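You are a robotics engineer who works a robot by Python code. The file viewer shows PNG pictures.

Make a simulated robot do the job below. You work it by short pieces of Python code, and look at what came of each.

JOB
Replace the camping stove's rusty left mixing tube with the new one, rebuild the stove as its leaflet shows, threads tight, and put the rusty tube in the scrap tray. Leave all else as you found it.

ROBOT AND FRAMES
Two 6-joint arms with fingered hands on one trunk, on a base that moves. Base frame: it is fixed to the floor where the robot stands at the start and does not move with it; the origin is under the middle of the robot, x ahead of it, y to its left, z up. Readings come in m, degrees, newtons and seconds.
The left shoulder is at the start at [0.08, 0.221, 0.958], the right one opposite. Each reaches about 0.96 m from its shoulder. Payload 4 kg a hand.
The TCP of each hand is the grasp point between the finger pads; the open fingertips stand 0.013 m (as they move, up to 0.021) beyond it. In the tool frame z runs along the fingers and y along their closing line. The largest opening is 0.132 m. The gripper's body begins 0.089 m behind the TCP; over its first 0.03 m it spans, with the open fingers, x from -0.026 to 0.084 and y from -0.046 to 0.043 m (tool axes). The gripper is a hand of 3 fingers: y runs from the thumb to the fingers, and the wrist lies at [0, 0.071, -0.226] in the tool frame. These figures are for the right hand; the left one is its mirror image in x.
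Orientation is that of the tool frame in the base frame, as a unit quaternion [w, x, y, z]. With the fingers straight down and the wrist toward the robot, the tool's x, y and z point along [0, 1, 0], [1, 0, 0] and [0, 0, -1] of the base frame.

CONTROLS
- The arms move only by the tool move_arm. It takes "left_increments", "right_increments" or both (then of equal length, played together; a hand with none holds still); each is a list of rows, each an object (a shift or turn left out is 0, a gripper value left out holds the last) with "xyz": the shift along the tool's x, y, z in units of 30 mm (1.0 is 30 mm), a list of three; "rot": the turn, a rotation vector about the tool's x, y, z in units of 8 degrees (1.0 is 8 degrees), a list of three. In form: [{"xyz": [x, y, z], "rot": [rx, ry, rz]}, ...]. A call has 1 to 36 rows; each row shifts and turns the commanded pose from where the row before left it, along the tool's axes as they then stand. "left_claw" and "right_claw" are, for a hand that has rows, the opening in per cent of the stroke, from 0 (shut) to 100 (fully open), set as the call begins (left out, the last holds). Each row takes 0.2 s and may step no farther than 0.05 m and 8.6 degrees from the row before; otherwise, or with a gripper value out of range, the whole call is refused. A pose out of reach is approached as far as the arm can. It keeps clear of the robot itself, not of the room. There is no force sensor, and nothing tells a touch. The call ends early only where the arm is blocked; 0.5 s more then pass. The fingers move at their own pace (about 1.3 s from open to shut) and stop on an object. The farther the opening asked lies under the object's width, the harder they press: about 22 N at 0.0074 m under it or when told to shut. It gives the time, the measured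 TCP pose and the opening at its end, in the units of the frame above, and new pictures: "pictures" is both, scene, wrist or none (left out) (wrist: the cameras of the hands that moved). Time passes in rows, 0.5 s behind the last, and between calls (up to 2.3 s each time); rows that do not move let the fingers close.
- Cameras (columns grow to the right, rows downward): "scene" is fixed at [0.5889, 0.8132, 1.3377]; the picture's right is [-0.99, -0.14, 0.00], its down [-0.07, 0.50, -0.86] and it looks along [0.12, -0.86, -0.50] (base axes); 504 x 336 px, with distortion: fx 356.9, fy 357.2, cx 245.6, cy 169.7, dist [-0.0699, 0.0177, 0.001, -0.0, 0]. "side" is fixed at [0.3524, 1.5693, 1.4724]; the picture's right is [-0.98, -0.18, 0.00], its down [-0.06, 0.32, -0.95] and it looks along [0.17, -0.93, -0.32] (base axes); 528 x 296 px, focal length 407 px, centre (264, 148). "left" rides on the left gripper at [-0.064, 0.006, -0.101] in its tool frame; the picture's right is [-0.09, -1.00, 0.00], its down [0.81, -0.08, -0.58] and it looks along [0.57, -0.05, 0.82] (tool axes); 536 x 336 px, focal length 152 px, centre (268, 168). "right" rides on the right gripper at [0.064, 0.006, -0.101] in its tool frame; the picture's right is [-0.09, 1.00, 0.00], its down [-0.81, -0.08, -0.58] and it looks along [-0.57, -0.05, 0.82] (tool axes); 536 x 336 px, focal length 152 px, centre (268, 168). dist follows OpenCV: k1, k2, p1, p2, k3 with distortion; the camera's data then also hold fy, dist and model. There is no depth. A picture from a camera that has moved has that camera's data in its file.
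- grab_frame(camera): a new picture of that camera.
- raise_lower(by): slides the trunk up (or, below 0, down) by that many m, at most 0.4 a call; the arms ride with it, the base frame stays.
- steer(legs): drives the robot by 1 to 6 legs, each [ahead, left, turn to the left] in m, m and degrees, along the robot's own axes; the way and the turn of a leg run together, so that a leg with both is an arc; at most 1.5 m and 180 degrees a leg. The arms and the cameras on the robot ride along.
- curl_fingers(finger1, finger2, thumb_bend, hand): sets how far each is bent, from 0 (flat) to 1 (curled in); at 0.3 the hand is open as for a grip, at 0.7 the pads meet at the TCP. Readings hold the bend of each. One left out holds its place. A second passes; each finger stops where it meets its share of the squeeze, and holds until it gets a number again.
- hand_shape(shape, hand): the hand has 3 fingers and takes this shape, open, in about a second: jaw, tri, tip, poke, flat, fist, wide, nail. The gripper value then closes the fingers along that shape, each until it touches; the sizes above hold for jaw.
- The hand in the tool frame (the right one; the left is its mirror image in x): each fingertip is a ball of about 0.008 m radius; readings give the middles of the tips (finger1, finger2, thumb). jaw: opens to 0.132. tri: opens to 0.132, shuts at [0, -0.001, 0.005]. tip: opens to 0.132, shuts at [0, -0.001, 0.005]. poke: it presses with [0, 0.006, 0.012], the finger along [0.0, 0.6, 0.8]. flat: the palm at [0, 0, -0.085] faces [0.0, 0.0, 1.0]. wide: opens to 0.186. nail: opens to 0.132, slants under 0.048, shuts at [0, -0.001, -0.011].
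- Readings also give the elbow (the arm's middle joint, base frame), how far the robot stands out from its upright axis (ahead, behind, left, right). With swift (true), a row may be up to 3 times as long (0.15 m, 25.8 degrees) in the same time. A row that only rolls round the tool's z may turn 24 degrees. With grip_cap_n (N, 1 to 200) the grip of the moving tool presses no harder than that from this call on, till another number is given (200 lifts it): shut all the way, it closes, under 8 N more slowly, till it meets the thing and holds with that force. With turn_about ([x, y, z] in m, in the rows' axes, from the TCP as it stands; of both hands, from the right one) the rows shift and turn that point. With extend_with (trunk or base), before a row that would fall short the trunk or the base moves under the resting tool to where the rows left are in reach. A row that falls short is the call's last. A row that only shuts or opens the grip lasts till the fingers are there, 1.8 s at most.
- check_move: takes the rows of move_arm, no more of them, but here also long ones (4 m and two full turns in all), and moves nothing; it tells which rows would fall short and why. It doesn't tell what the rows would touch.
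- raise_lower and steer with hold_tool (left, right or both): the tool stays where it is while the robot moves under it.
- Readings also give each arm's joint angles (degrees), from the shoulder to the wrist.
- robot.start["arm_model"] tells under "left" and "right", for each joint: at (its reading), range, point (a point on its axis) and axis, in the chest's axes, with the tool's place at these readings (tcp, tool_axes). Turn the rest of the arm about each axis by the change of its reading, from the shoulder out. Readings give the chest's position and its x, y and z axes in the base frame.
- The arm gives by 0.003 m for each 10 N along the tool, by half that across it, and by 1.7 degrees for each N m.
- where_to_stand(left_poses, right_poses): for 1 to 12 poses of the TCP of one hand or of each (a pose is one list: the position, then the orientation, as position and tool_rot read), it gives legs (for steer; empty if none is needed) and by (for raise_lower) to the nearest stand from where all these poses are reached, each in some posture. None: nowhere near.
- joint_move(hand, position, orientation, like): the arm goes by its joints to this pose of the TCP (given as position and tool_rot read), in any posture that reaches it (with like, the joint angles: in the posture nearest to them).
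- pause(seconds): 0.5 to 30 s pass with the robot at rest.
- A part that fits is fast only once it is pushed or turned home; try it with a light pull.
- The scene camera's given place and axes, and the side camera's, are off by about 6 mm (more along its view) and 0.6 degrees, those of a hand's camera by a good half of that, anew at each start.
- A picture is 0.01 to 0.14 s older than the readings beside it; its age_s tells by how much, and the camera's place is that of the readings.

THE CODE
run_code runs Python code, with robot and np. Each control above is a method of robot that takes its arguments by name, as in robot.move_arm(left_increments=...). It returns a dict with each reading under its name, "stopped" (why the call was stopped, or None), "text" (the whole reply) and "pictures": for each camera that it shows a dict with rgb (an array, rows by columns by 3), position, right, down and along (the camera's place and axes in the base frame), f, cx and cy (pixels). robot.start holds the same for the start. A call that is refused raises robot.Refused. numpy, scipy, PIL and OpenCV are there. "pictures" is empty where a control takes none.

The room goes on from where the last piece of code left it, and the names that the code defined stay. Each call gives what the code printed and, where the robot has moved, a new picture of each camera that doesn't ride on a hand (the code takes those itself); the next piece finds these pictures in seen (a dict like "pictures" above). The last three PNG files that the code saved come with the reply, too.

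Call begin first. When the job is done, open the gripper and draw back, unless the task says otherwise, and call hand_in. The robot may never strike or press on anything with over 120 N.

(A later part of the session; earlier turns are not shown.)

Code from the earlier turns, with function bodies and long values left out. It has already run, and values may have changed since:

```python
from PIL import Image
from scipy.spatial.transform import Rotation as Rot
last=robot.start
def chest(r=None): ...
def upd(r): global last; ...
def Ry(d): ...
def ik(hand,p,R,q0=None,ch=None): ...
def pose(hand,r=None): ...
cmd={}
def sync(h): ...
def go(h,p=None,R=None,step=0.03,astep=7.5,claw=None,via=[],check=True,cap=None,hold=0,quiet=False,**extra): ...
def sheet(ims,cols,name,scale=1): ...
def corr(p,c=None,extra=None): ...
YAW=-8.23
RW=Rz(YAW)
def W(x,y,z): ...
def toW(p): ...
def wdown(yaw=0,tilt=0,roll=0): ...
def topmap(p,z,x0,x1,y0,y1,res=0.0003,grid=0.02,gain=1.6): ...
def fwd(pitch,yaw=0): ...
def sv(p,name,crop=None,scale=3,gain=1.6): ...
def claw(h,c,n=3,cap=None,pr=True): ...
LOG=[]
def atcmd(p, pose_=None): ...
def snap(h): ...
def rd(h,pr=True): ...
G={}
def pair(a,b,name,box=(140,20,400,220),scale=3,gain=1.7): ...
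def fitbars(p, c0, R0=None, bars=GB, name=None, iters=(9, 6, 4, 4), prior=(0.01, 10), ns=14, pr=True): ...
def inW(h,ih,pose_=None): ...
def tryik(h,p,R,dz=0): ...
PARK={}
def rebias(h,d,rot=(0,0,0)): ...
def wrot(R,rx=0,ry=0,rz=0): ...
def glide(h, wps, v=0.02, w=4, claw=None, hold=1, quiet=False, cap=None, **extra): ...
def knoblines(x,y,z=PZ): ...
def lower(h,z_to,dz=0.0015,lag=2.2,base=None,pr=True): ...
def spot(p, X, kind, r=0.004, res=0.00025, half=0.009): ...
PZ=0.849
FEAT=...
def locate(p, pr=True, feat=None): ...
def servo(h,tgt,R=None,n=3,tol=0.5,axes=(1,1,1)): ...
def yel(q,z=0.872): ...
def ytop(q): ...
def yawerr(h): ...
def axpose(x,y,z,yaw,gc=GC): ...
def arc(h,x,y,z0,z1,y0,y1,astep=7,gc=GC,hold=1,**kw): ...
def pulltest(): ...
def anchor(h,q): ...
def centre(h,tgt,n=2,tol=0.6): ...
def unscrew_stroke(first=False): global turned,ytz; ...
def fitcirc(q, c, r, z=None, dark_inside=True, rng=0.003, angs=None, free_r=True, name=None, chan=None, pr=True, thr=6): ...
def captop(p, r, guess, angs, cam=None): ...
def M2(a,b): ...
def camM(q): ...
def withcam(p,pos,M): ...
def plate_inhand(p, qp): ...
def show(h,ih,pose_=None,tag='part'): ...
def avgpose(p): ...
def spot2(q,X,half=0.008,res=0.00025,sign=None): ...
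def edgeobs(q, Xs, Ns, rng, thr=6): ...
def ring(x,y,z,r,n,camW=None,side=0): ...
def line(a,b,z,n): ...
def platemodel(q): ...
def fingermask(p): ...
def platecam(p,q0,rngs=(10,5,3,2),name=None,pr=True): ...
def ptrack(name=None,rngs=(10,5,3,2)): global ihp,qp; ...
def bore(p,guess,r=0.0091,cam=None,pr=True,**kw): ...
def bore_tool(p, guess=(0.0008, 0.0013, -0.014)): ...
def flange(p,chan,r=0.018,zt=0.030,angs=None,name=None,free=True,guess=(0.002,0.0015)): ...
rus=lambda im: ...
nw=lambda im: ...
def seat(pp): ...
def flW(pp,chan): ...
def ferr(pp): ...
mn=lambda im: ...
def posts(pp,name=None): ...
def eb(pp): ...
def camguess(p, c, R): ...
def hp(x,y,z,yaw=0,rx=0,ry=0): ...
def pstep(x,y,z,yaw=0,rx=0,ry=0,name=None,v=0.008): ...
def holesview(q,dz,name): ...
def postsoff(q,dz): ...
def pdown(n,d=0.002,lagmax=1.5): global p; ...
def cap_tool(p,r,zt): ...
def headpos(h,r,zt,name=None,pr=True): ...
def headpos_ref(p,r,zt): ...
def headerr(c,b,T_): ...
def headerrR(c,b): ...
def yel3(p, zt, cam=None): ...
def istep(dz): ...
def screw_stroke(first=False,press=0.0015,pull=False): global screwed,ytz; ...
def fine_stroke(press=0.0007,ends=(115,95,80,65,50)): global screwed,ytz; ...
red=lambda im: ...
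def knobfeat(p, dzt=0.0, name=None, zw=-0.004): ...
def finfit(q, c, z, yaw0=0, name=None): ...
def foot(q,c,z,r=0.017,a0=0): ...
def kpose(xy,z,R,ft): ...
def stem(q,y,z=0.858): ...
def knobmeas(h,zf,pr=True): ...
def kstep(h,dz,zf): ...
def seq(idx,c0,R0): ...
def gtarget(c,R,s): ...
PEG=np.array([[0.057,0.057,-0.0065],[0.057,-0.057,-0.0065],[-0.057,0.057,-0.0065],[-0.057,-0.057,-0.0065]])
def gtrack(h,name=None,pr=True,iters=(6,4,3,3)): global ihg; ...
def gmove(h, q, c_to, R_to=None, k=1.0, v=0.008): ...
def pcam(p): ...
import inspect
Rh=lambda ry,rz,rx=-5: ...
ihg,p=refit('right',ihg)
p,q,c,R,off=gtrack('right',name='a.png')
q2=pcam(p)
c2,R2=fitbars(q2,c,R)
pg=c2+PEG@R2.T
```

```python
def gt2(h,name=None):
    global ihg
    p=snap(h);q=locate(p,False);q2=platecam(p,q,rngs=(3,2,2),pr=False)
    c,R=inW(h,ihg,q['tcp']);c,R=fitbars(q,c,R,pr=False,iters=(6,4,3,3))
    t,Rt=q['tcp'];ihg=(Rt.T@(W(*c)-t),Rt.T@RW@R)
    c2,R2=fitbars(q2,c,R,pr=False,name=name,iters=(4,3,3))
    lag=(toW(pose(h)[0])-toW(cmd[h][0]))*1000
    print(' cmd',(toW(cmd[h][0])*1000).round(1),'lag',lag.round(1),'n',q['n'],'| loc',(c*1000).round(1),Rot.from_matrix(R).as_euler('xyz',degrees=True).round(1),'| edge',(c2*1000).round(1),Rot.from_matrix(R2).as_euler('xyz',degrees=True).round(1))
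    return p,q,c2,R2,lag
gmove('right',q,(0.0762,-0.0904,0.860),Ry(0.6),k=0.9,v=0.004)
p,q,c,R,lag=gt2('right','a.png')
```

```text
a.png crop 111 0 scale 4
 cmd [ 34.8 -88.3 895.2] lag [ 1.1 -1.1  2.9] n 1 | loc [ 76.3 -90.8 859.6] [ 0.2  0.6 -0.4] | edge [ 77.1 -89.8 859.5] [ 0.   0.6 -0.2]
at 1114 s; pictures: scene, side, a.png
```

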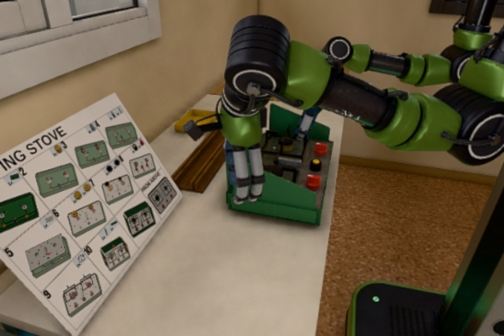

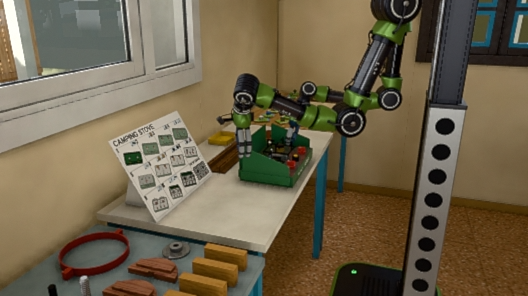

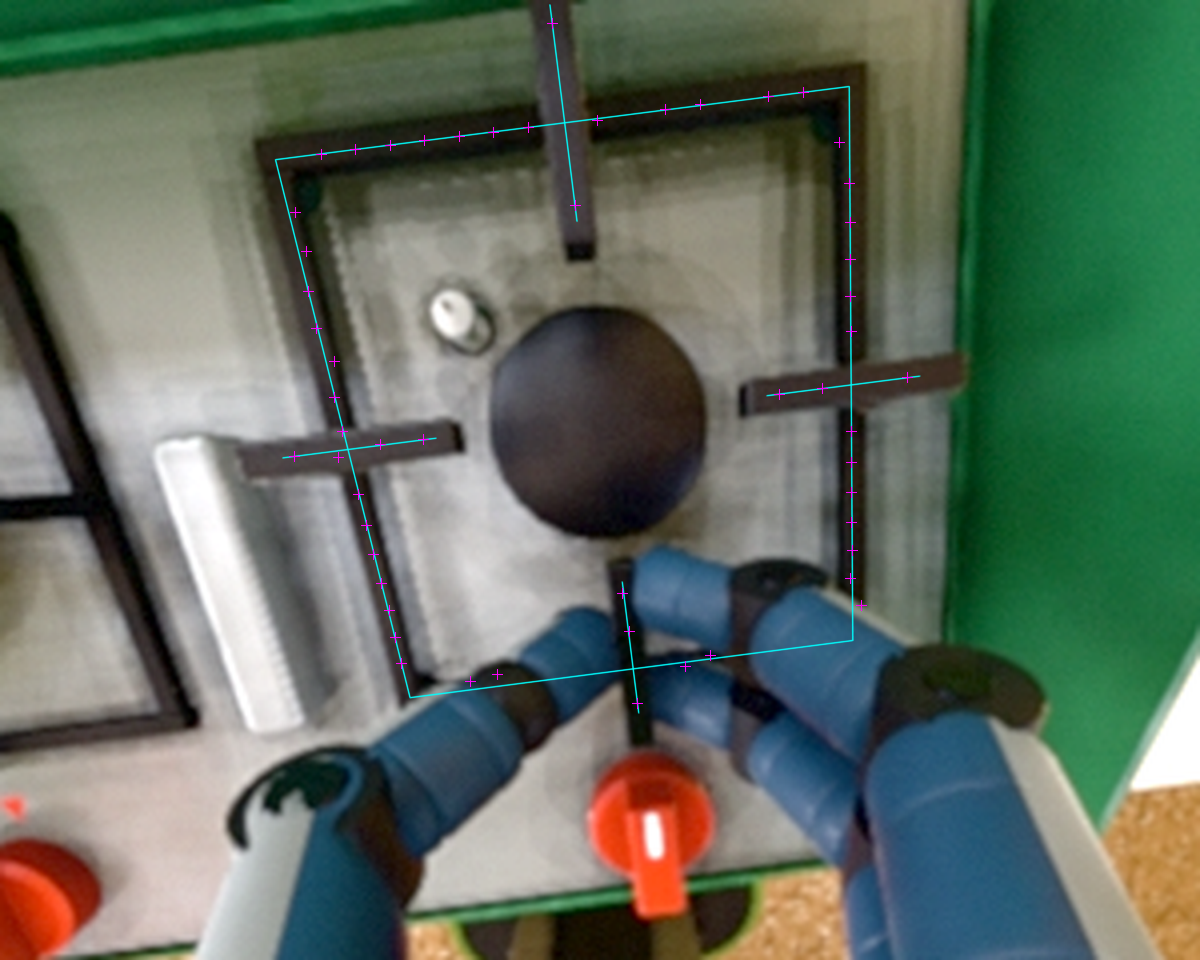

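```python
for i in range(7):
    t=toW(cmd['right'][0]);go('right',W(t[0],t[1],t[2]-0.002),hold=1,quiet=True,check=False)
    p,q,c,R,lag=gt2('right','a.png' if i>=2 else None)
    if lag[2]>5.3: break
```

```text
cmd [ 34.8 -88.3 893.2] lag [ 0.5 -1.3  2.8] n 1 | loc [ 77.  -90.7 858.6] [ 0.2  0.5 -0.3] | edge [ 77.2 -89.6 858.1] [ 0.1  0.4 -0.3]
 cmd [ 34.8 -88.3 891.2] lag [ 1.5 -1.9  2.7] n 1 | loc [ 76.8 -91.  856.2] [ 0.1  0.6 -0.4] | edge [ 77.3 -89.2 855.6] [-0.   0.5 -0.3]
a.png crop 112 0 scale 4
 cmd [ 34.8 -88.3 889.2] lag [ 0.2 -0.5  2. ] n 1 | loc [ 76.3 -92.2 850.4] [-0.3  0.4 -0.9] | edge [ 76.9 -91.1 850.5] [-0.5  0.4 -0.8]
a.png crop 111 0 scale 4
 cmd [ 34.8 -88.3 887.2] lag [ 0.6 -2.3  2.5] n 1 | loc [ 76.3 -90.6 850.3] [-0.2  0.2 -0.9] | edge [ 77.2 -89.9 850.7] [-0.3  0.3 -0.7]
a.png crop 111 0 scale 4
 cmd [ 34.8 -88.3 885.2] lag [-0.  -0.7  3.9] n 1 | loc [ 76.3 -90.9 850.3] [ 0.  -0.1 -0.7] | edge [ 76.8 -90.1 850.7] [-0.2 -0.1 -0.7]
a.png crop 111 0 scale 4
 cmd [ 34.8 -88.3 883.2] lag [-0.2 -1.   5.6] n 1 | loc [ 75.9 -91.3 850.8] [-0.1 -0.1 -0.7] | edge [ 76.6 -90.5 850.8] [-0.1 -0.1 -0.6]
at 1118 s; pictures: scene, side, a.png
```

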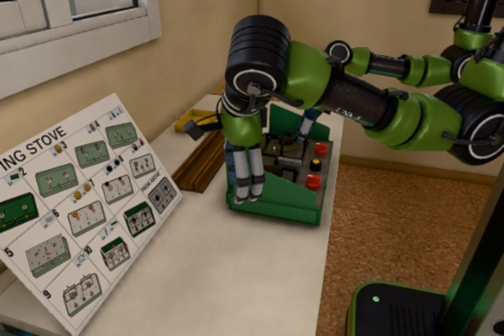

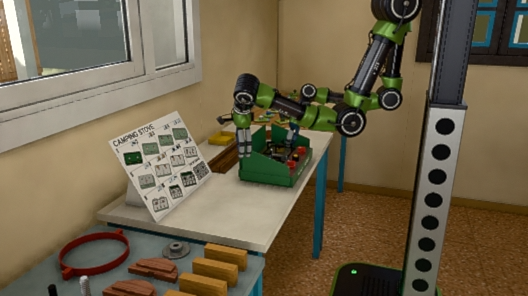

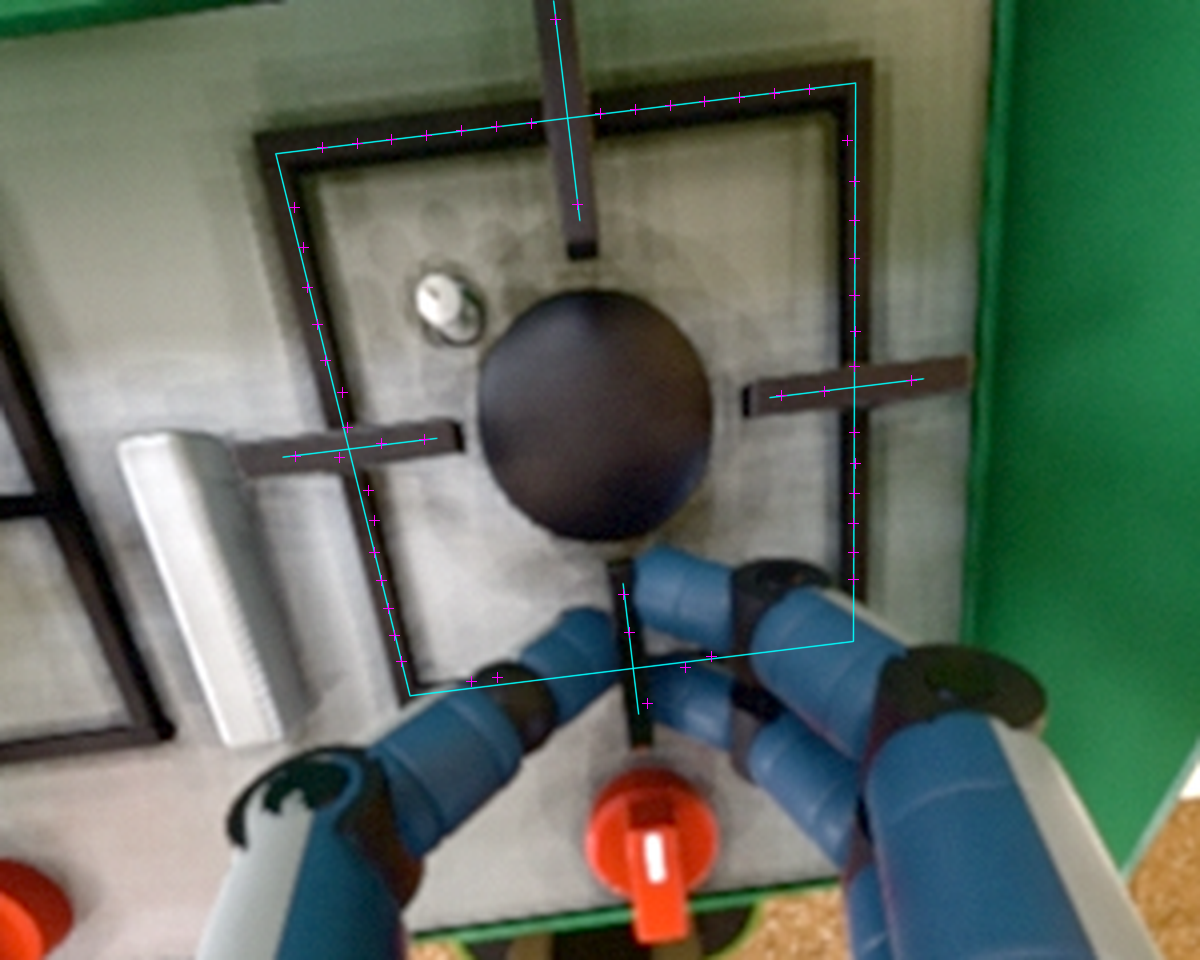

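```python
t=toW(cmd['right'][0]);go('right',W(t[0],t[1],t[2]+0.0028),hold=1,quiet=True,check=False)
claw('right',16,5)
go('right',W(t[0],t[1],0.915),step=0.008,hold=1,check=False)
go('right',LOG[38][1][0],LOG[38][1][1],step=0.008,astep=4,hold=2)
p=rd('right')
print(LOG[38][0],toW(LOG[38][1][0]))
pair(LOG[38][3],p,'a.png',box=(60,0,476,300),scale=2)
for pp in (LOG[38][3],p):
    q2=pcam(pp);c,R=fitbars(q2,np.array([0.076,-0.09,0.851]),np.eye(3))
```

```text
right claw 16 open 0.0217 tips [[12.1, 17.9, 5.2], [-11.7, 18.9, 5.3], [0.5, -19.9, 4.2]] bend [0.64, 0.64, 0.63] t 1120.3
right at [ 0.5536 -0.1371  0.9163] err mm [-1.6 -1.6  1.3] rot err [ 0.1 -0.2 -0.1] open 0.0217 t 1121.6
right at [ 0.5548 -0.1412  0.9168] err mm [-0.4 -4.1  1.8] rot err [ 0.1  0.1 -0. ] open 0.0217 t 1123.0
 cmd [ 35. -90. 915.] err [ 0.3 -2.9  2.5] rot [ 0.11  0.09 -0.04] open 0.0217 chest z 1.4785 t 1123.0
right [ 0.035 -0.09   0.915]
  edges 103 inl 68 med 0.25
fit pos [ 76.2 -90.3 851. ] rot [-0.57  0.26 -0.16] n 51 inl 37 sd [0.2 0.1 0.4 0.2 0.3 0.1]
  edges 101 inl 67 med 0.3
fit pos [ 76.8 -91.1 851.4] rot [-0.49 -0.12 -0.3 ] n 56 inl 40 sd [0.1 0.1 0.3 0.2 0.2 0.1]
at 1123 s; pictures: scene, side, a.png
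```

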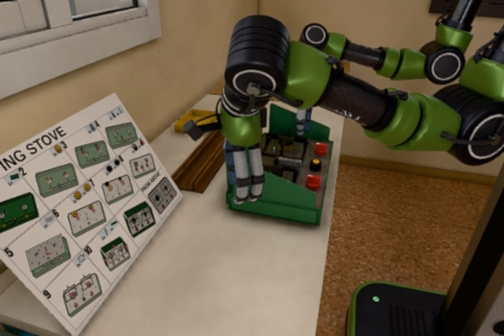

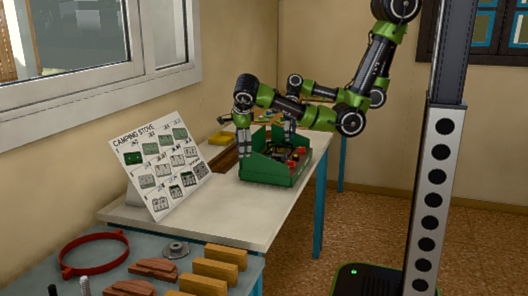

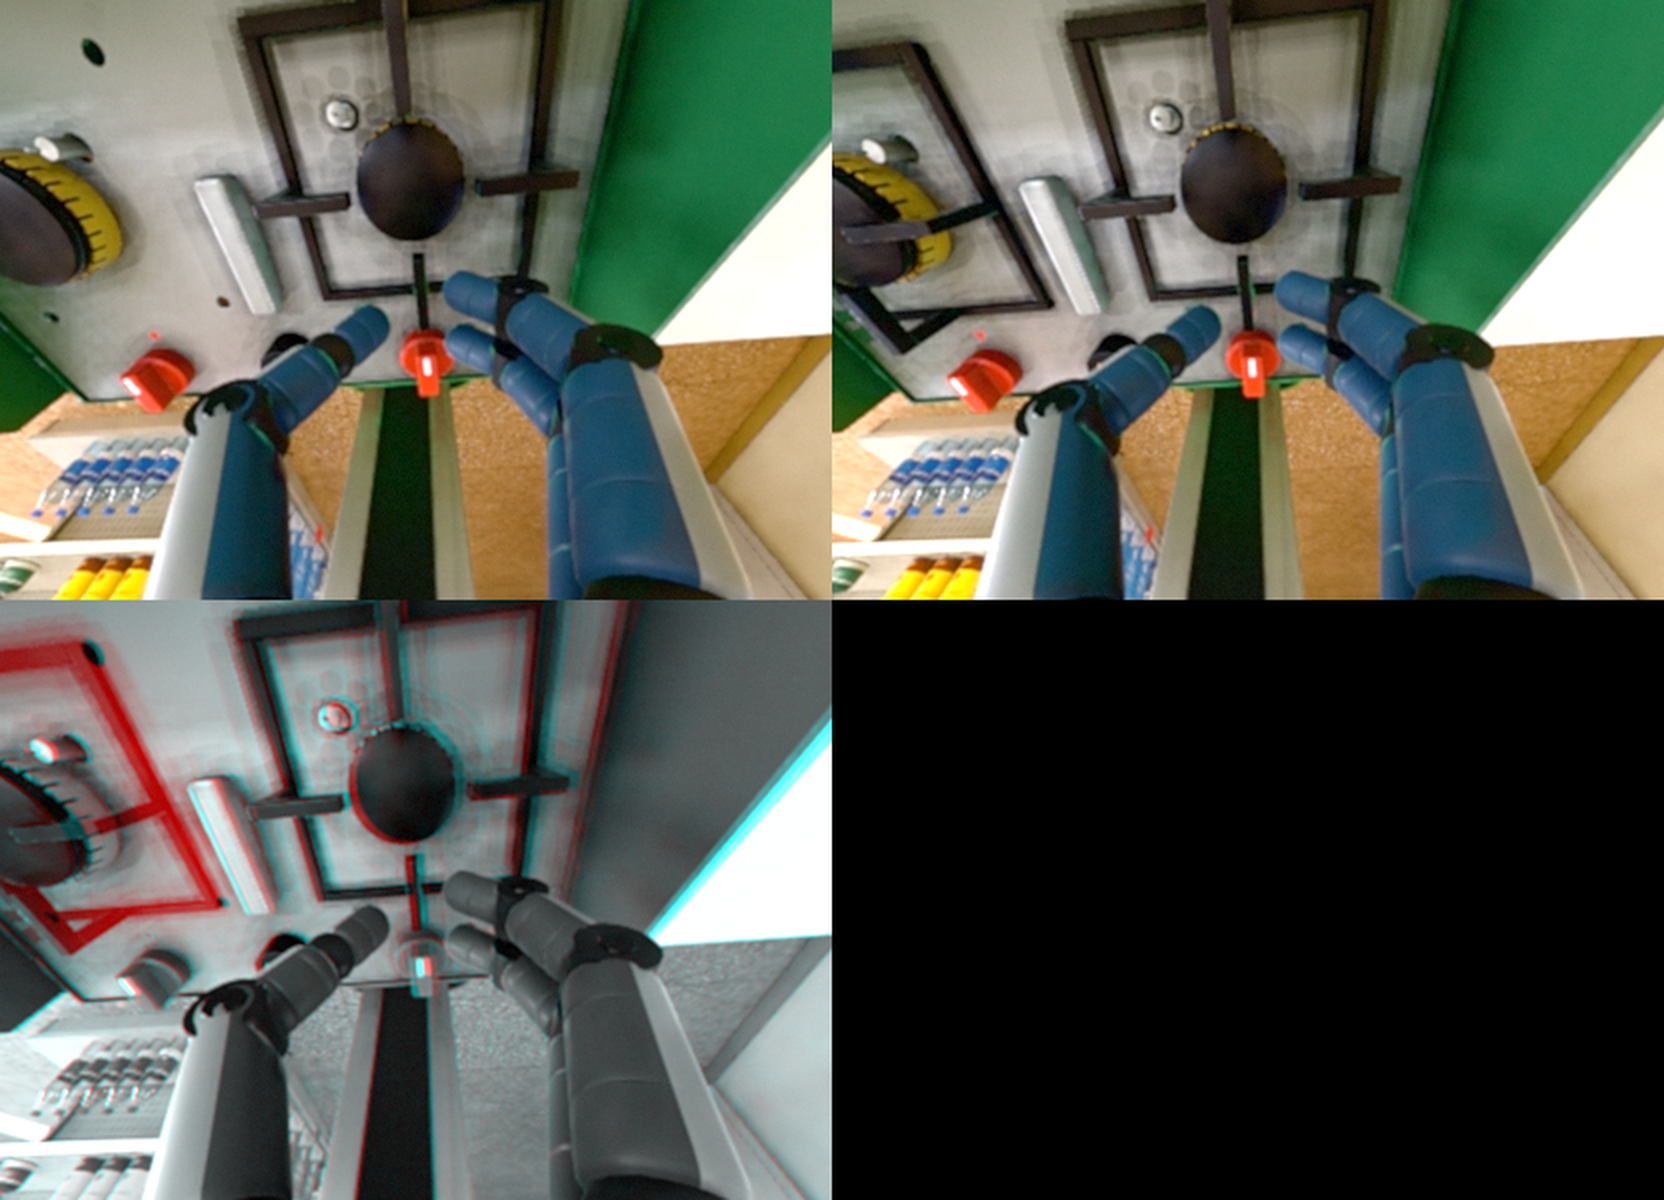

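```python
glide('right',[(W(0.035,-0.09,1.03),wdown(-90))],v=0.025)
p=rd('right');sv(p,'a.png',scale=2.5)
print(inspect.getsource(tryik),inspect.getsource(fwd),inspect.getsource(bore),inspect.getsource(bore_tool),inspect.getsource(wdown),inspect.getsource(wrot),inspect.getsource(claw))
print(PARK['rusty'],G.keys())
print(G['rusty_park'] if not isinstance(G['rusty_park'],dict) else G['rusty_park'].keys())
```

```text
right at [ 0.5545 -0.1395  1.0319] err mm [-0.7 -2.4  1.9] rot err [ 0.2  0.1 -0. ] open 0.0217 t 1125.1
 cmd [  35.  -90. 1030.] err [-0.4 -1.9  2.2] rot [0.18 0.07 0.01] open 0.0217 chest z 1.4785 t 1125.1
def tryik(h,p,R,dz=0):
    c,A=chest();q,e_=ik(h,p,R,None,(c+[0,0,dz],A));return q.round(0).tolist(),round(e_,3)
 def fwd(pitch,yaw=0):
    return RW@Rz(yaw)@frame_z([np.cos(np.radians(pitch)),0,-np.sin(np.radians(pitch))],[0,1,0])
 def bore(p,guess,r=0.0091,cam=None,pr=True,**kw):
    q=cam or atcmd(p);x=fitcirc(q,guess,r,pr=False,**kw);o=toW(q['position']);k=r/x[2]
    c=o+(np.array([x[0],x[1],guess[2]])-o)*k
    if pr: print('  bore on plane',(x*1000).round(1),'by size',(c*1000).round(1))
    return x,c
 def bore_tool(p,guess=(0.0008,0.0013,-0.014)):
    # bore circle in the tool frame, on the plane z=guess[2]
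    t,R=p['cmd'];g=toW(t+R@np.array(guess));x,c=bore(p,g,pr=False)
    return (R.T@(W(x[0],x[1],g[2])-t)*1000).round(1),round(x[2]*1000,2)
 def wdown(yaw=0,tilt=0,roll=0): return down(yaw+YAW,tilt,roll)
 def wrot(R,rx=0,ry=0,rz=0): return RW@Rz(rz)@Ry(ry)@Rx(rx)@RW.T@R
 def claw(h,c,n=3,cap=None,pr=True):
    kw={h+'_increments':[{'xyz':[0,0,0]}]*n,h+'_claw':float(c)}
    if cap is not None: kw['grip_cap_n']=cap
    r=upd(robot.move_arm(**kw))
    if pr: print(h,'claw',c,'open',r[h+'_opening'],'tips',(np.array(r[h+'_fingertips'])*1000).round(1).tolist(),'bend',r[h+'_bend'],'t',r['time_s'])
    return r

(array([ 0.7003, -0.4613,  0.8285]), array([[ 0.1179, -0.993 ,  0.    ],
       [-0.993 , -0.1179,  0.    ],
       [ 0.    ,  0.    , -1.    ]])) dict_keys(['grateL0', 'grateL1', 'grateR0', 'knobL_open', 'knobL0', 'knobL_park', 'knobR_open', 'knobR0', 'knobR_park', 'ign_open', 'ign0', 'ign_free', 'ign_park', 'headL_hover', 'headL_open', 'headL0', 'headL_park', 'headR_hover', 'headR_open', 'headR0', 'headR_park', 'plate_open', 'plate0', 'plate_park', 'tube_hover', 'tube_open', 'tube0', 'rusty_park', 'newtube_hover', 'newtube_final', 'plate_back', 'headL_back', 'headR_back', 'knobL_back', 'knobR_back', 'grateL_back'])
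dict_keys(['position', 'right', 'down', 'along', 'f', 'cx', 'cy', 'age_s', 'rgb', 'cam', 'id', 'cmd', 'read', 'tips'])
at 1125 s; pictures: scene, side, a.png
```

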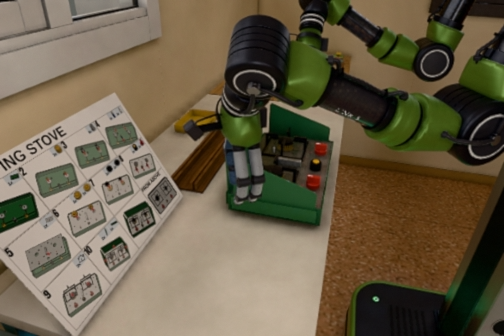

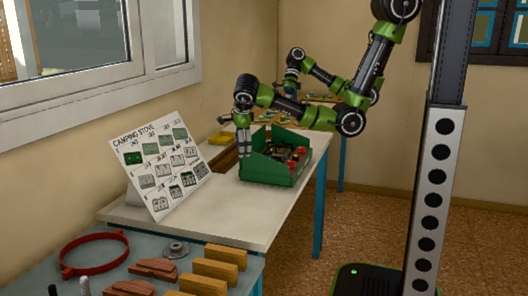

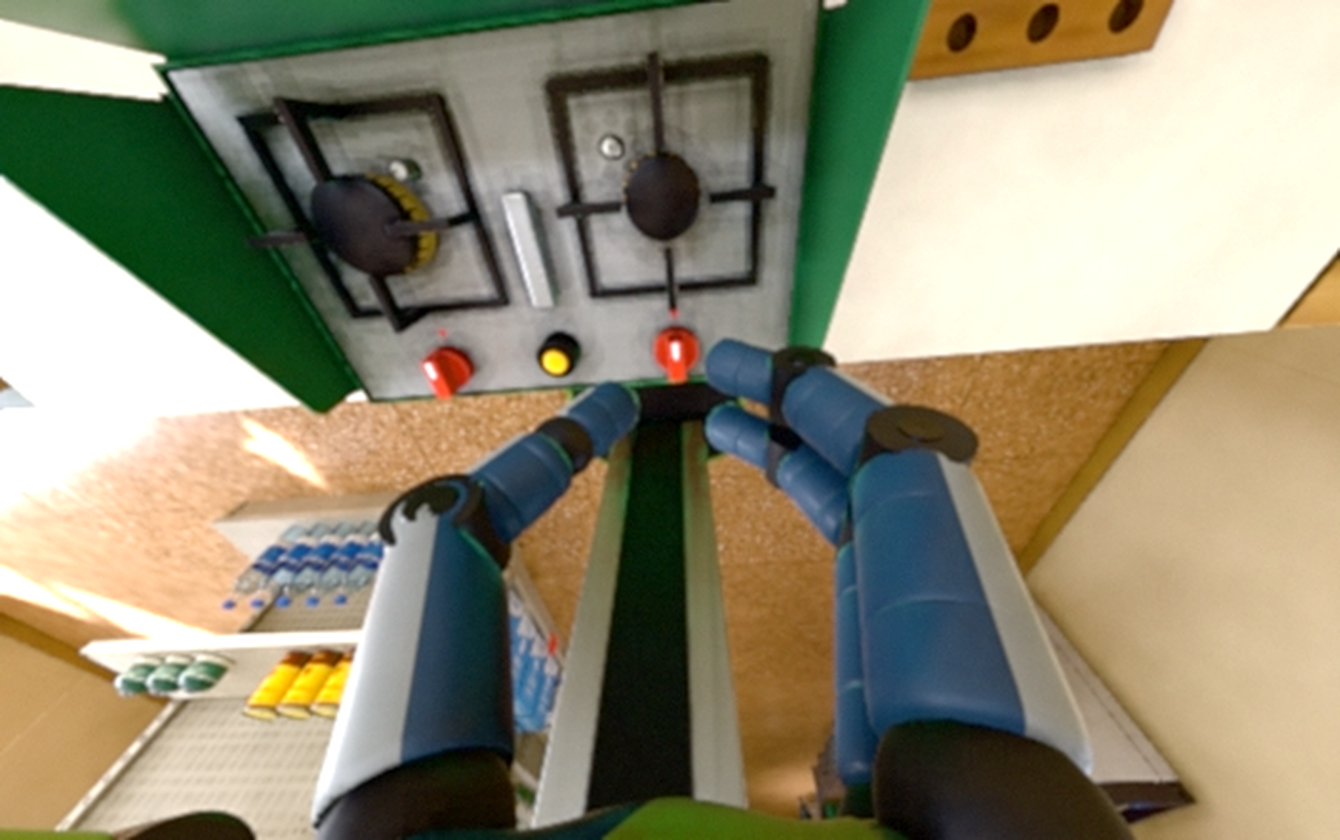

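```python
for dz in (-0.1,-0.2,-0.25):
  for ry in (0,-15,-25,-35):
    for yaw in (-165,-140):
        R=wrot(wdown(yaw),ry=ry)
        print(dz,ry,yaw,'tube',tryik('right',W(0.2245,-0.3925,0.83),R,dz),'tray',tryik('right',W(0.44,-0.27,0.835),R,dz),'over',tryik('right',W(0.44,-0.27,0.95),R,dz)[1])
print(RW.T@wrot(wdown(-165),ry=-25))
print(robot.start['arm_model']['right'] if 0 else '')
```

```text
-0.1 0 -165 tube ([20.0, 28.0, 0.0, 67.0, 24.0, -62.0, 140.0], 0.0) tray ([4.0, 56.0, 0.0, 12.0, 44.0, -14.0, 123.0], 0.485) over 0.219
-0.1 0 -140 tube ([22.0, 32.0, 0.0, 59.0, 36.0, -74.0, 114.0], 0.0) tray ([6.0, 56.0, 0.0, 12.0, 57.0, -26.0, 91.0], 0.544) over 0.287
-0.1 -15 -165 tube ([22.0, 19.0, 0.0, 76.0, 35.0, -51.0, 131.0], 0.0) tray ([5.0, 55.0, 0.0, 12.0, 77.0, -11.0, 90.0], 0.314) over 0.001
-0.1 -15 -140 tube ([24.0, 23.0, 0.0, 71.0, 45.0, -66.0, 104.0], 0.0) tray ([6.0, 55.0, 0.0, 12.0, 72.0, -24.0, 74.0], 0.374) over 0.076
-0.1 -25 -165 tube ([24.0, 14.0, 0.0, 79.0, 47.0, -44.0, 119.0], 0.0) tray ([5.0, 53.0, 0.0, 12.0, 109.0, -12.0, 57.0], 0.226) over 0.0
-0.1 -25 -140 tube ([26.0, 18.0, 0.0, 75.0, 54.0, -60.0, 94.0], 0.0) tray ([6.0, 53.0, 0.0, 12.0, 86.0, -24.0, 59.0], 0.284) over 0.0
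-0.1 -35 -165 tube ([25.0, 10.0, 0.0, 79.0, 64.0, -37.0, 102.0], 0.0) tray ([5.0, 51.0, 0.0, 12.0, 134.0, -17.0, 31.0], 0.176) over 0.0
-0.1 -35 -140 tube ([27.0, 14.0, 0.0, 76.0, 66.0, -56.0, 81.0], 0.0) tray ([7.0, 52.0, 0.0, 12.0, 101.0, -26.0, 41.0], 0.224) over 0.0
-0.2 0 -165 tube ([20.0, 30.0, 0.0, 80.0, 22.0, -77.0, 147.0], 0.0) tray ([5.0, 65.0, 0.0, 12.0, 23.0, -29.0, 145.0], 0.243) over 0.112
-0.2 0 -140 tube ([22.0, 33.0, 0.0, 74.0, 35.0, -87.0, 123.0], 0.0) tray ([6.0, 65.0, 0.0, 12.0, 41.0, -39.0, 110.0], 0.311) over 0.18
-0.2 -15 -165 tube ([22.0, 21.0, 0.0, 90.0, 30.0, -65.0, 141.0], 0.0) tray ([6.0, 64.0, 0.0, 12.0, 33.0, -25.0, 135.0], 0.028) over 0.0
-0.2 -15 -140 tube ([24.0, 24.0, 0.0, 85.0, 42.0, -78.0, 115.0], 0.0) tray ([7.0, 64.0, 0.0, 12.0, 50.0, -37.0, 99.0], 0.103) over 0.0
-0.2 -25 -165 tube ([24.0, 15.0, 0.0, 94.0, 37.0, -56.0, 134.0], 0.0) tray ([6.0, 50.0, 0.0, 37.0, 33.0, -27.0, 136.0], 0.0) over 0.0
-0.2 -25 -140 tube ([26.0, 19.0, 0.0, 90.0, 48.0, -71.0, 108.0], 0.0) tray ([8.0, 57.0, 0.0, 24.0, 54.0, -39.0, 96.0], 0.0) over 0.0
-0.2 -35 -165 tube ([25.0, 10.0, 0.0, 96.0, 49.0, -47.0, 123.0], 0.0) tray ([6.0, 43.0, 0.0, 45.0, 47.0, -21.0, 121.0], 0.0) over 0.0
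-0.2 -35 -140 tube ([27.0, 14.0, 0.0, 92.0, 57.0, -64.0, 98.0], 0.0) tray ([8.0, 47.0, 0.0, 39.0, 61.0, -37.0, 88.0], 0.0) over 0.0
-0.25 0 -165 tube ([20.0, 32.0, 0.0, 85.0, 22.0, -83.0, 150.0], 0.0) tray ([5.0, 70.0, 0.0, 12.0, 20.0, -37.0, 149.0], 0.172) over 0.086
-0.25 0 -140 tube ([22.0, 36.0, 0.0, 79.0, 35.0, -92.0, 127.0], 0.0) tray ([7.0, 70.0, 0.0, 12.0, 37.0, -46.0, 115.0], 0.24) over 0.154
-0.25 -15 -165 tube ([22.0, 23.0, 0.0, 95.0, 28.0, -71.0, 145.0], 0.0) tray ([6.0, 59.0, 0.0, 31.0, 22.0, -39.0, 148.0], 0.0) over 0.0
-0.25 -15 -140 tube ([24.0, 27.0, 0.0, 90.0, 41.0, -83.0, 120.0], 0.0) tray ([8.0, 69.0, 0.0, 12.0, 45.0, -44.0, 106.0], 0.024) over 0.0
-0.25 -25 -165 tube ([24.0, 17.0, 0.0, 100.0, 35.0, -62.0, 139.0], 0.0) tray ([6.0, 49.0, 0.0, 48.0, 26.0, -36.0, 145.0], 0.0) over 0.0
-0.25 -25 -140 tube ([26.0, 21.0, 0.0, 95.0, 47.0, -76.0, 114.0], 0.0) tray ([8.0, 53.0, 0.0, 40.0, 44.0, -47.0, 109.0], 0.0) over 0.0
-0.25 -35 -165 tube ([25.0, 12.0, 0.0, 102.0, 44.0, -52.0, 130.0], 0.0) tray ([6.0, 42.0, 0.0, 55.0, 34.0, -28.0, 136.0], 0.0) over 0.0
-0.25 -35 -140 tube ([27.0, 16.0, 0.0, 98.0, 54.0, -68.0, 105.0], 0.0) tray ([8.0, 45.0, 0.0, 50.0, 52.0, -42.0, 101.0], 0.0) over 0.0
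[[ 0.2346 -0.8754  0.4226]
 [-0.9659 -0.2588  0.    ]
 [ 0.1094 -0.4082 -0.9063]]
at 1125 s; pictures: none, as the robot has not moved
```

```python
print(last['text'])
b=np.array(last['robot x, y, heading']);print(toW(np.array([b[0],b[1],0])),YAW)
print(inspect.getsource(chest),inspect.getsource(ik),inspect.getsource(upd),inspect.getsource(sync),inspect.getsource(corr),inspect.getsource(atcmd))
sv(seen['side'],'a.png',scale=2.5)
```

```text
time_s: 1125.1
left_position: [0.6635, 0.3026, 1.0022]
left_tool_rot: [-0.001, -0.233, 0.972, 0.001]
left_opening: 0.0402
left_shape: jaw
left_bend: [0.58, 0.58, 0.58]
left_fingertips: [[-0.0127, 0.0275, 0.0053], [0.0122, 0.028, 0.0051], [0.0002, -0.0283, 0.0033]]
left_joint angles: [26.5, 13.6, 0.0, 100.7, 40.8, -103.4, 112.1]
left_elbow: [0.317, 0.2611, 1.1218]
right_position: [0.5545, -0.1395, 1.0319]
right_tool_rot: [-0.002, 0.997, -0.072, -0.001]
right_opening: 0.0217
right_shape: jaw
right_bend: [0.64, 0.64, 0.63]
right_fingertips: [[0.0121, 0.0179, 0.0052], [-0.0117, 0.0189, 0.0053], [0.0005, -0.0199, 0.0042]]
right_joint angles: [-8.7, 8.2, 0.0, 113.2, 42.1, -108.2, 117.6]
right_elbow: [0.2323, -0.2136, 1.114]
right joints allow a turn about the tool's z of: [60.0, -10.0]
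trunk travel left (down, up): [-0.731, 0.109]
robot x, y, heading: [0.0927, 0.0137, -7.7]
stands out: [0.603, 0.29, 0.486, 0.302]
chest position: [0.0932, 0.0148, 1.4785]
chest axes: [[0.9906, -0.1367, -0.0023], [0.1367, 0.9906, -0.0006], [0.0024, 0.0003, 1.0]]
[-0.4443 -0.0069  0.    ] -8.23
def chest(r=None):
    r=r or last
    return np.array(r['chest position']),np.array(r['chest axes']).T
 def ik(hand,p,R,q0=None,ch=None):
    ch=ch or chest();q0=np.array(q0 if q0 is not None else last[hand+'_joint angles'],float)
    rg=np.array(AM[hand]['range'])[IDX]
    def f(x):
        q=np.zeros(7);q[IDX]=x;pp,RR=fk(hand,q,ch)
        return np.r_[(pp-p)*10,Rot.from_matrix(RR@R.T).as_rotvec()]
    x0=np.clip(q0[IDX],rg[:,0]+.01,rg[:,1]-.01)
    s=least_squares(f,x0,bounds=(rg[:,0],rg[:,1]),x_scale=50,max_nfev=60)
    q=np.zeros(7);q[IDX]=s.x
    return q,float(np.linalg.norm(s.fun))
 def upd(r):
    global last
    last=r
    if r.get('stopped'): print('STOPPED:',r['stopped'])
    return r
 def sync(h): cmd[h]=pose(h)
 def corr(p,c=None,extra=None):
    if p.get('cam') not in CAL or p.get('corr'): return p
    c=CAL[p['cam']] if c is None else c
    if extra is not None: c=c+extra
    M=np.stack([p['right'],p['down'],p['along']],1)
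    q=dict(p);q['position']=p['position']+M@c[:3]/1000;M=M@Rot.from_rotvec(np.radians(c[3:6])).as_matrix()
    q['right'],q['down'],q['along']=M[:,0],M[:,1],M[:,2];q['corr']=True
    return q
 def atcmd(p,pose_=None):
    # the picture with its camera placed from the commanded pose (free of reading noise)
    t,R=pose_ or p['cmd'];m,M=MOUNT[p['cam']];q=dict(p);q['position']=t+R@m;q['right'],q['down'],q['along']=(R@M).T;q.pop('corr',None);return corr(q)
at 1125 s; pictures: a.png
```

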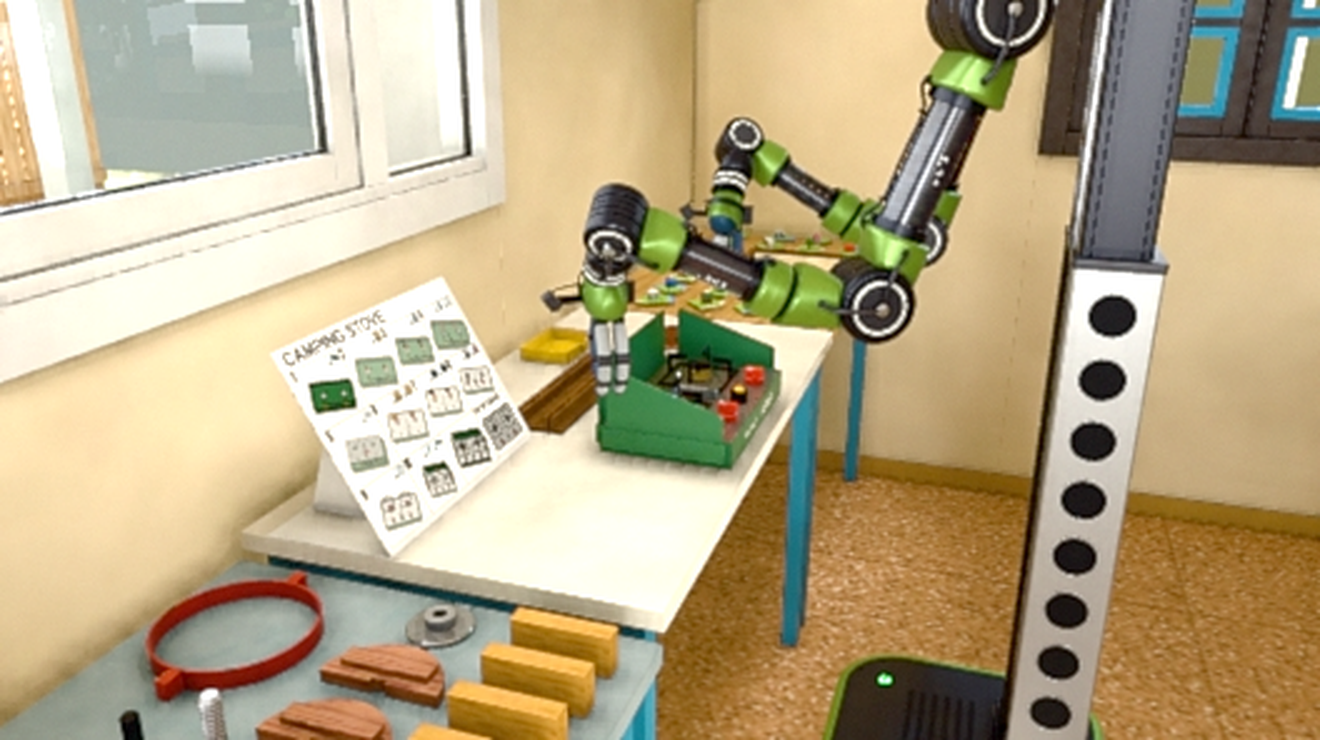

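```python
RL=wrot(wdown(125),ry=-30)
print(tryik('left',W(0.03,0.42,1.12),RL))
print(tryik('right',W(0.2245,-0.3925,0.97),wdown(-165)))
glide('left',[(W(0.03,0.42,1.12),RL)],v=0.025,w=5)
glide('right',[(W(0.12,-0.33,1.03),wdown(-140)),(W(0.2245,-0.3925,0.97),wdown(-165))],v=0.03,w=6,claw=45)
p=rd('right');sv(p,'a.png',scale=2.5,gain=1.2)
```

```text
([46.0, 5.0, 0.0, 124.0, 63.0, -103.0, 100.0], 0.0)
([20.0, 28.0, 0.0, 73.0, 23.0, -68.0, 143.0], 0.0)
left at [0.6208 0.3687 1.1227] err mm [-2.4  0.4  2.7] rot err [0.2 0.  0.3] open 0.0402 t 1127.9
right at [ 0.697  -0.4666  0.9713] err mm [-2.4 -2.9  1.3] rot err [ 0.2  0.3 -0.1] open 0.059 t 1132.4
 cmd [ 224.5 -392.5  970. ] err [-1.6 -2.9  1. ] rot [ 0.17  0.32 -0.09] open 0.059 chest z 1.4768 t 1132.4
at 1132 s; pictures: scene, side, a.png
```

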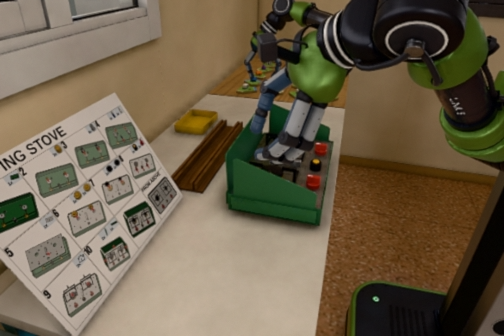

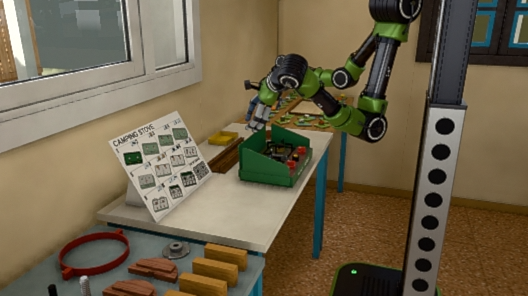

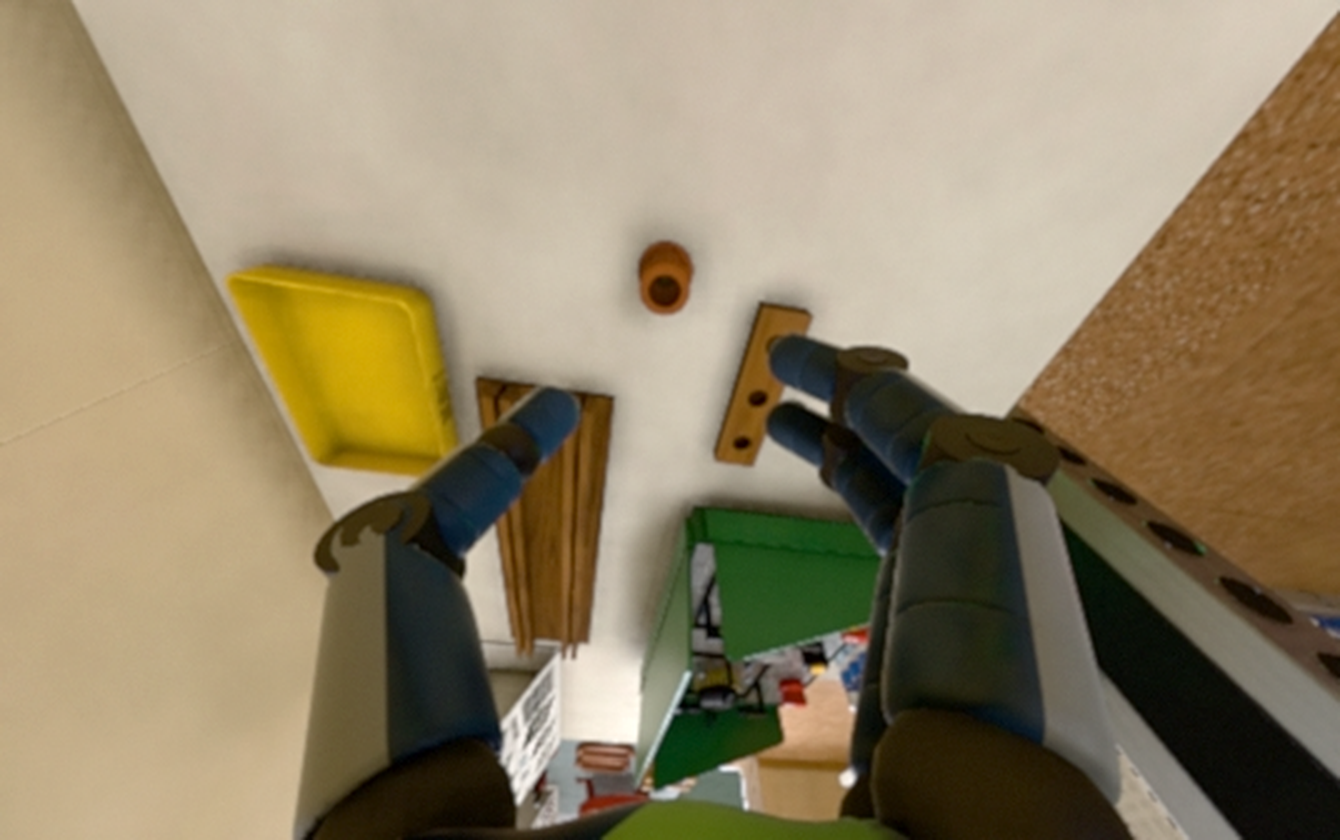

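```python
def tryik2(h,p,R,dx,dz):
    c,A=chest();q,e_=ik(h,p,R,None,(c+A[:,0]*dx+[0,0,dz],A));return q.round(0).tolist(),round(e_,3)
for dx,dz in ((0.12,-0.1),(0.13,-0.12),(0.14,-0.1)):
    R=wdown(-165)
    print(dx,dz,[tryik2('right',W(*x),R,dx,dz) for x in ((0.2245,-0.3925,0.97),(0.2245,-0.3925,0.83),(0.44,-0.275,0.835),(0.44,-0.275,0.92))])
im=topmap(p,0.80,0.15,0.56,-0.46,-0.12,res=0.0005,gain=1.1);Image.fromarray(im).save('a.png')
```

```text
0.12 -0.1 [([25.0, 16.0, 0.0, 109.0, 24.0, -93.0, 149.0], 0.0), ([25.0, 9.0, 0.0, 94.0, 26.0, -72.0, 139.0], 0.0), ([7.0, 43.0, 0.0, 43.0, 18.0, -49.0, 151.0], 0.0), ([7.0, 41.0, 0.0, 59.0, 15.0, -63.0, 157.0], 0.0)]
0.13 -0.12 [([26.0, 16.0, 0.0, 113.0, 25.0, -96.0, 150.0], 0.0), ([26.0, 9.0, 0.0, 98.0, 25.0, -76.0, 140.0], 0.0), ([7.0, 39.0, 0.0, 52.0, 17.0, -54.0, 154.0], 0.0), ([7.0, 40.0, 0.0, 65.0, 15.0, -68.0, 158.0], 0.0)]
0.14 -0.1 [([26.0, 14.0, 0.0, 113.0, 25.0, -94.0, 148.0], 0.0), ([26.0, 7.0, 0.0, 97.0, 26.0, -73.0, 139.0], 0.0), ([7.0, 37.0, 0.0, 52.0, 17.0, -53.0, 153.0], 0.0), ([7.0, 37.0, 0.0, 66.0, 15.0, -66.0, 157.0], 0.0)]
at 1132 s; pictures: a.png
```

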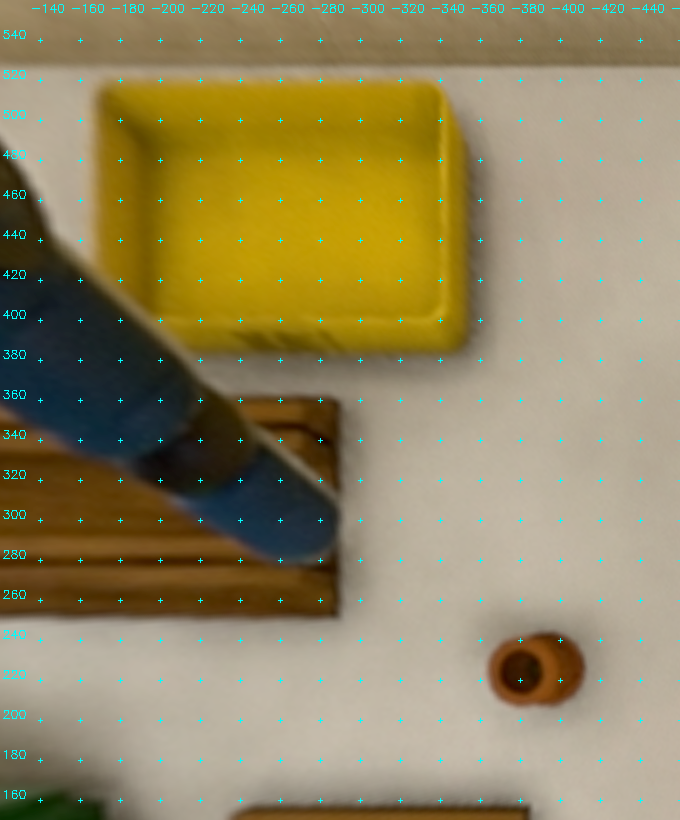

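```python
r=upd(robot.steer(legs=[[0.12,0,0]],hold_tool='right'));print(r['stopped'],r['robot x, y, heading'],toW(pose('right')[0]),toW(pose('left')[0]))
if not r['stopped']:
    r=upd(robot.raise_lower(by=-0.10,hold_tool='right'));print(r['stopped'],r['chest position'],toW(pose('right')[0]),toW(pose('left')[0]))
print(r['right_joint angles'],r['left_joint angles'],toW(np.array(r['right_elbow'])),toW(np.array(r['left_elbow'])))
print((toW(pose('right')[0])-toW(cmd['right'][0]))*1000)
p=rd('right');sv(p,'a.png',scale=2.5,gain=1.2)
```

```text
None [0.2105, -0.0015, -7.8] [ 0.2221 -0.3937  0.9716] [0.1475 0.4201 1.1231]
None [0.213, -0.003, 1.3773] [ 0.2235 -0.395   0.9724] [0.1471 0.42   1.0239]
[25.5, 16.2, 0.0, 109.8, 24.6, -92.9, 148.7] [46.5, 5.3, 0.0, 124.9, 63.6, -103.3, 100.6] [-0.1164 -0.2854  1.0278] [-0.2011  0.2665  1.0055]
[-0.956  -2.5041  2.4   ]
 cmd [ 224.5 -392.5  970. ] err [-1.5 -1.9  2.4] rot [ 0.17  0.11 -0.02] open 0.059 chest z 1.3773 t 1137.9
at 1138 s; pictures: scene, side, a.png
```

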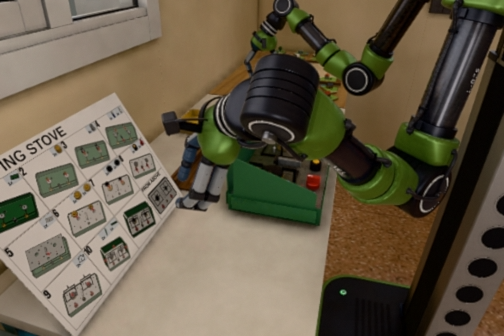

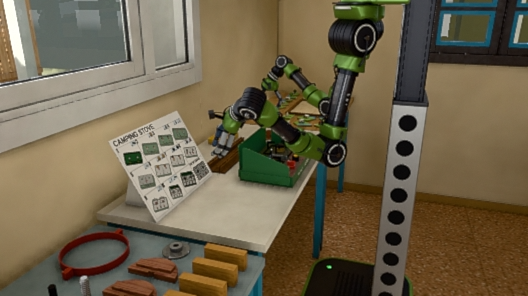

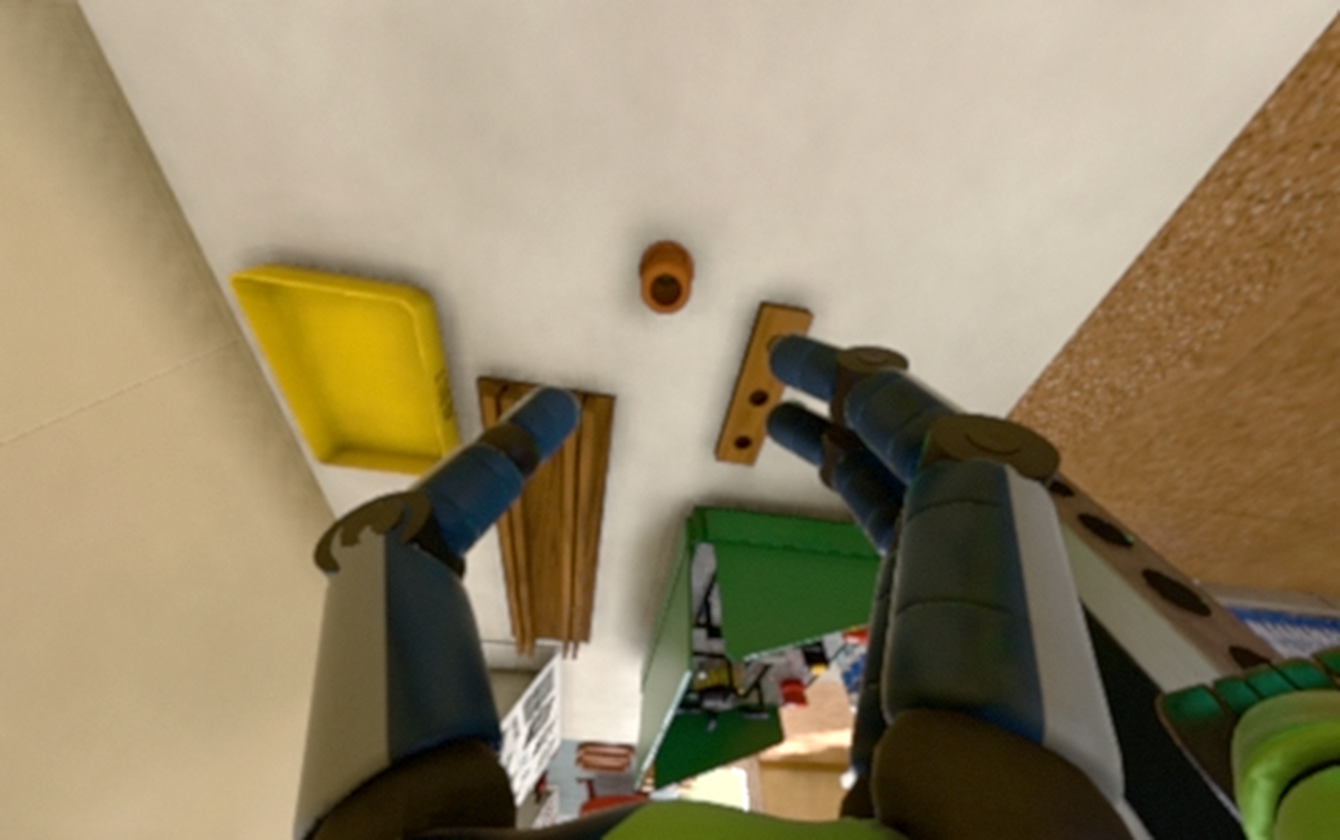

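```python
sync('left')
glide('right',[(W(0.2245,-0.3925,0.885),wdown(-165))],v=0.015,claw=40)
p=rd('right');x,c=bore(p,np.array([0.2245,-0.3925,0.844]),name='a.png')
pk=G['rusty_park'];print((toW(pk['cmd'][0])*1000).round(1))
```

```text
right at [ 0.6998 -0.4652  0.8871] err mm [ 0.4 -1.5  2.1] rot err [0.2 0.1 0. ] open 0.0517 t 1140.1
 cmd [ 224.5 -392.5  885. ] err [-0.6 -1.4  2.3] rot [ 0.19  0.18 -0.  ] open 0.0517 chest z 1.3773 t 1140.1
a.png crop 197 87 scale 10
  bore on plane [ 224.4 -391.5   11.5] by size [ 226.7 -405.   872.4]
[ 225.  -390.   828.5]
at 1140 s; pictures: scene, side, a.png
```

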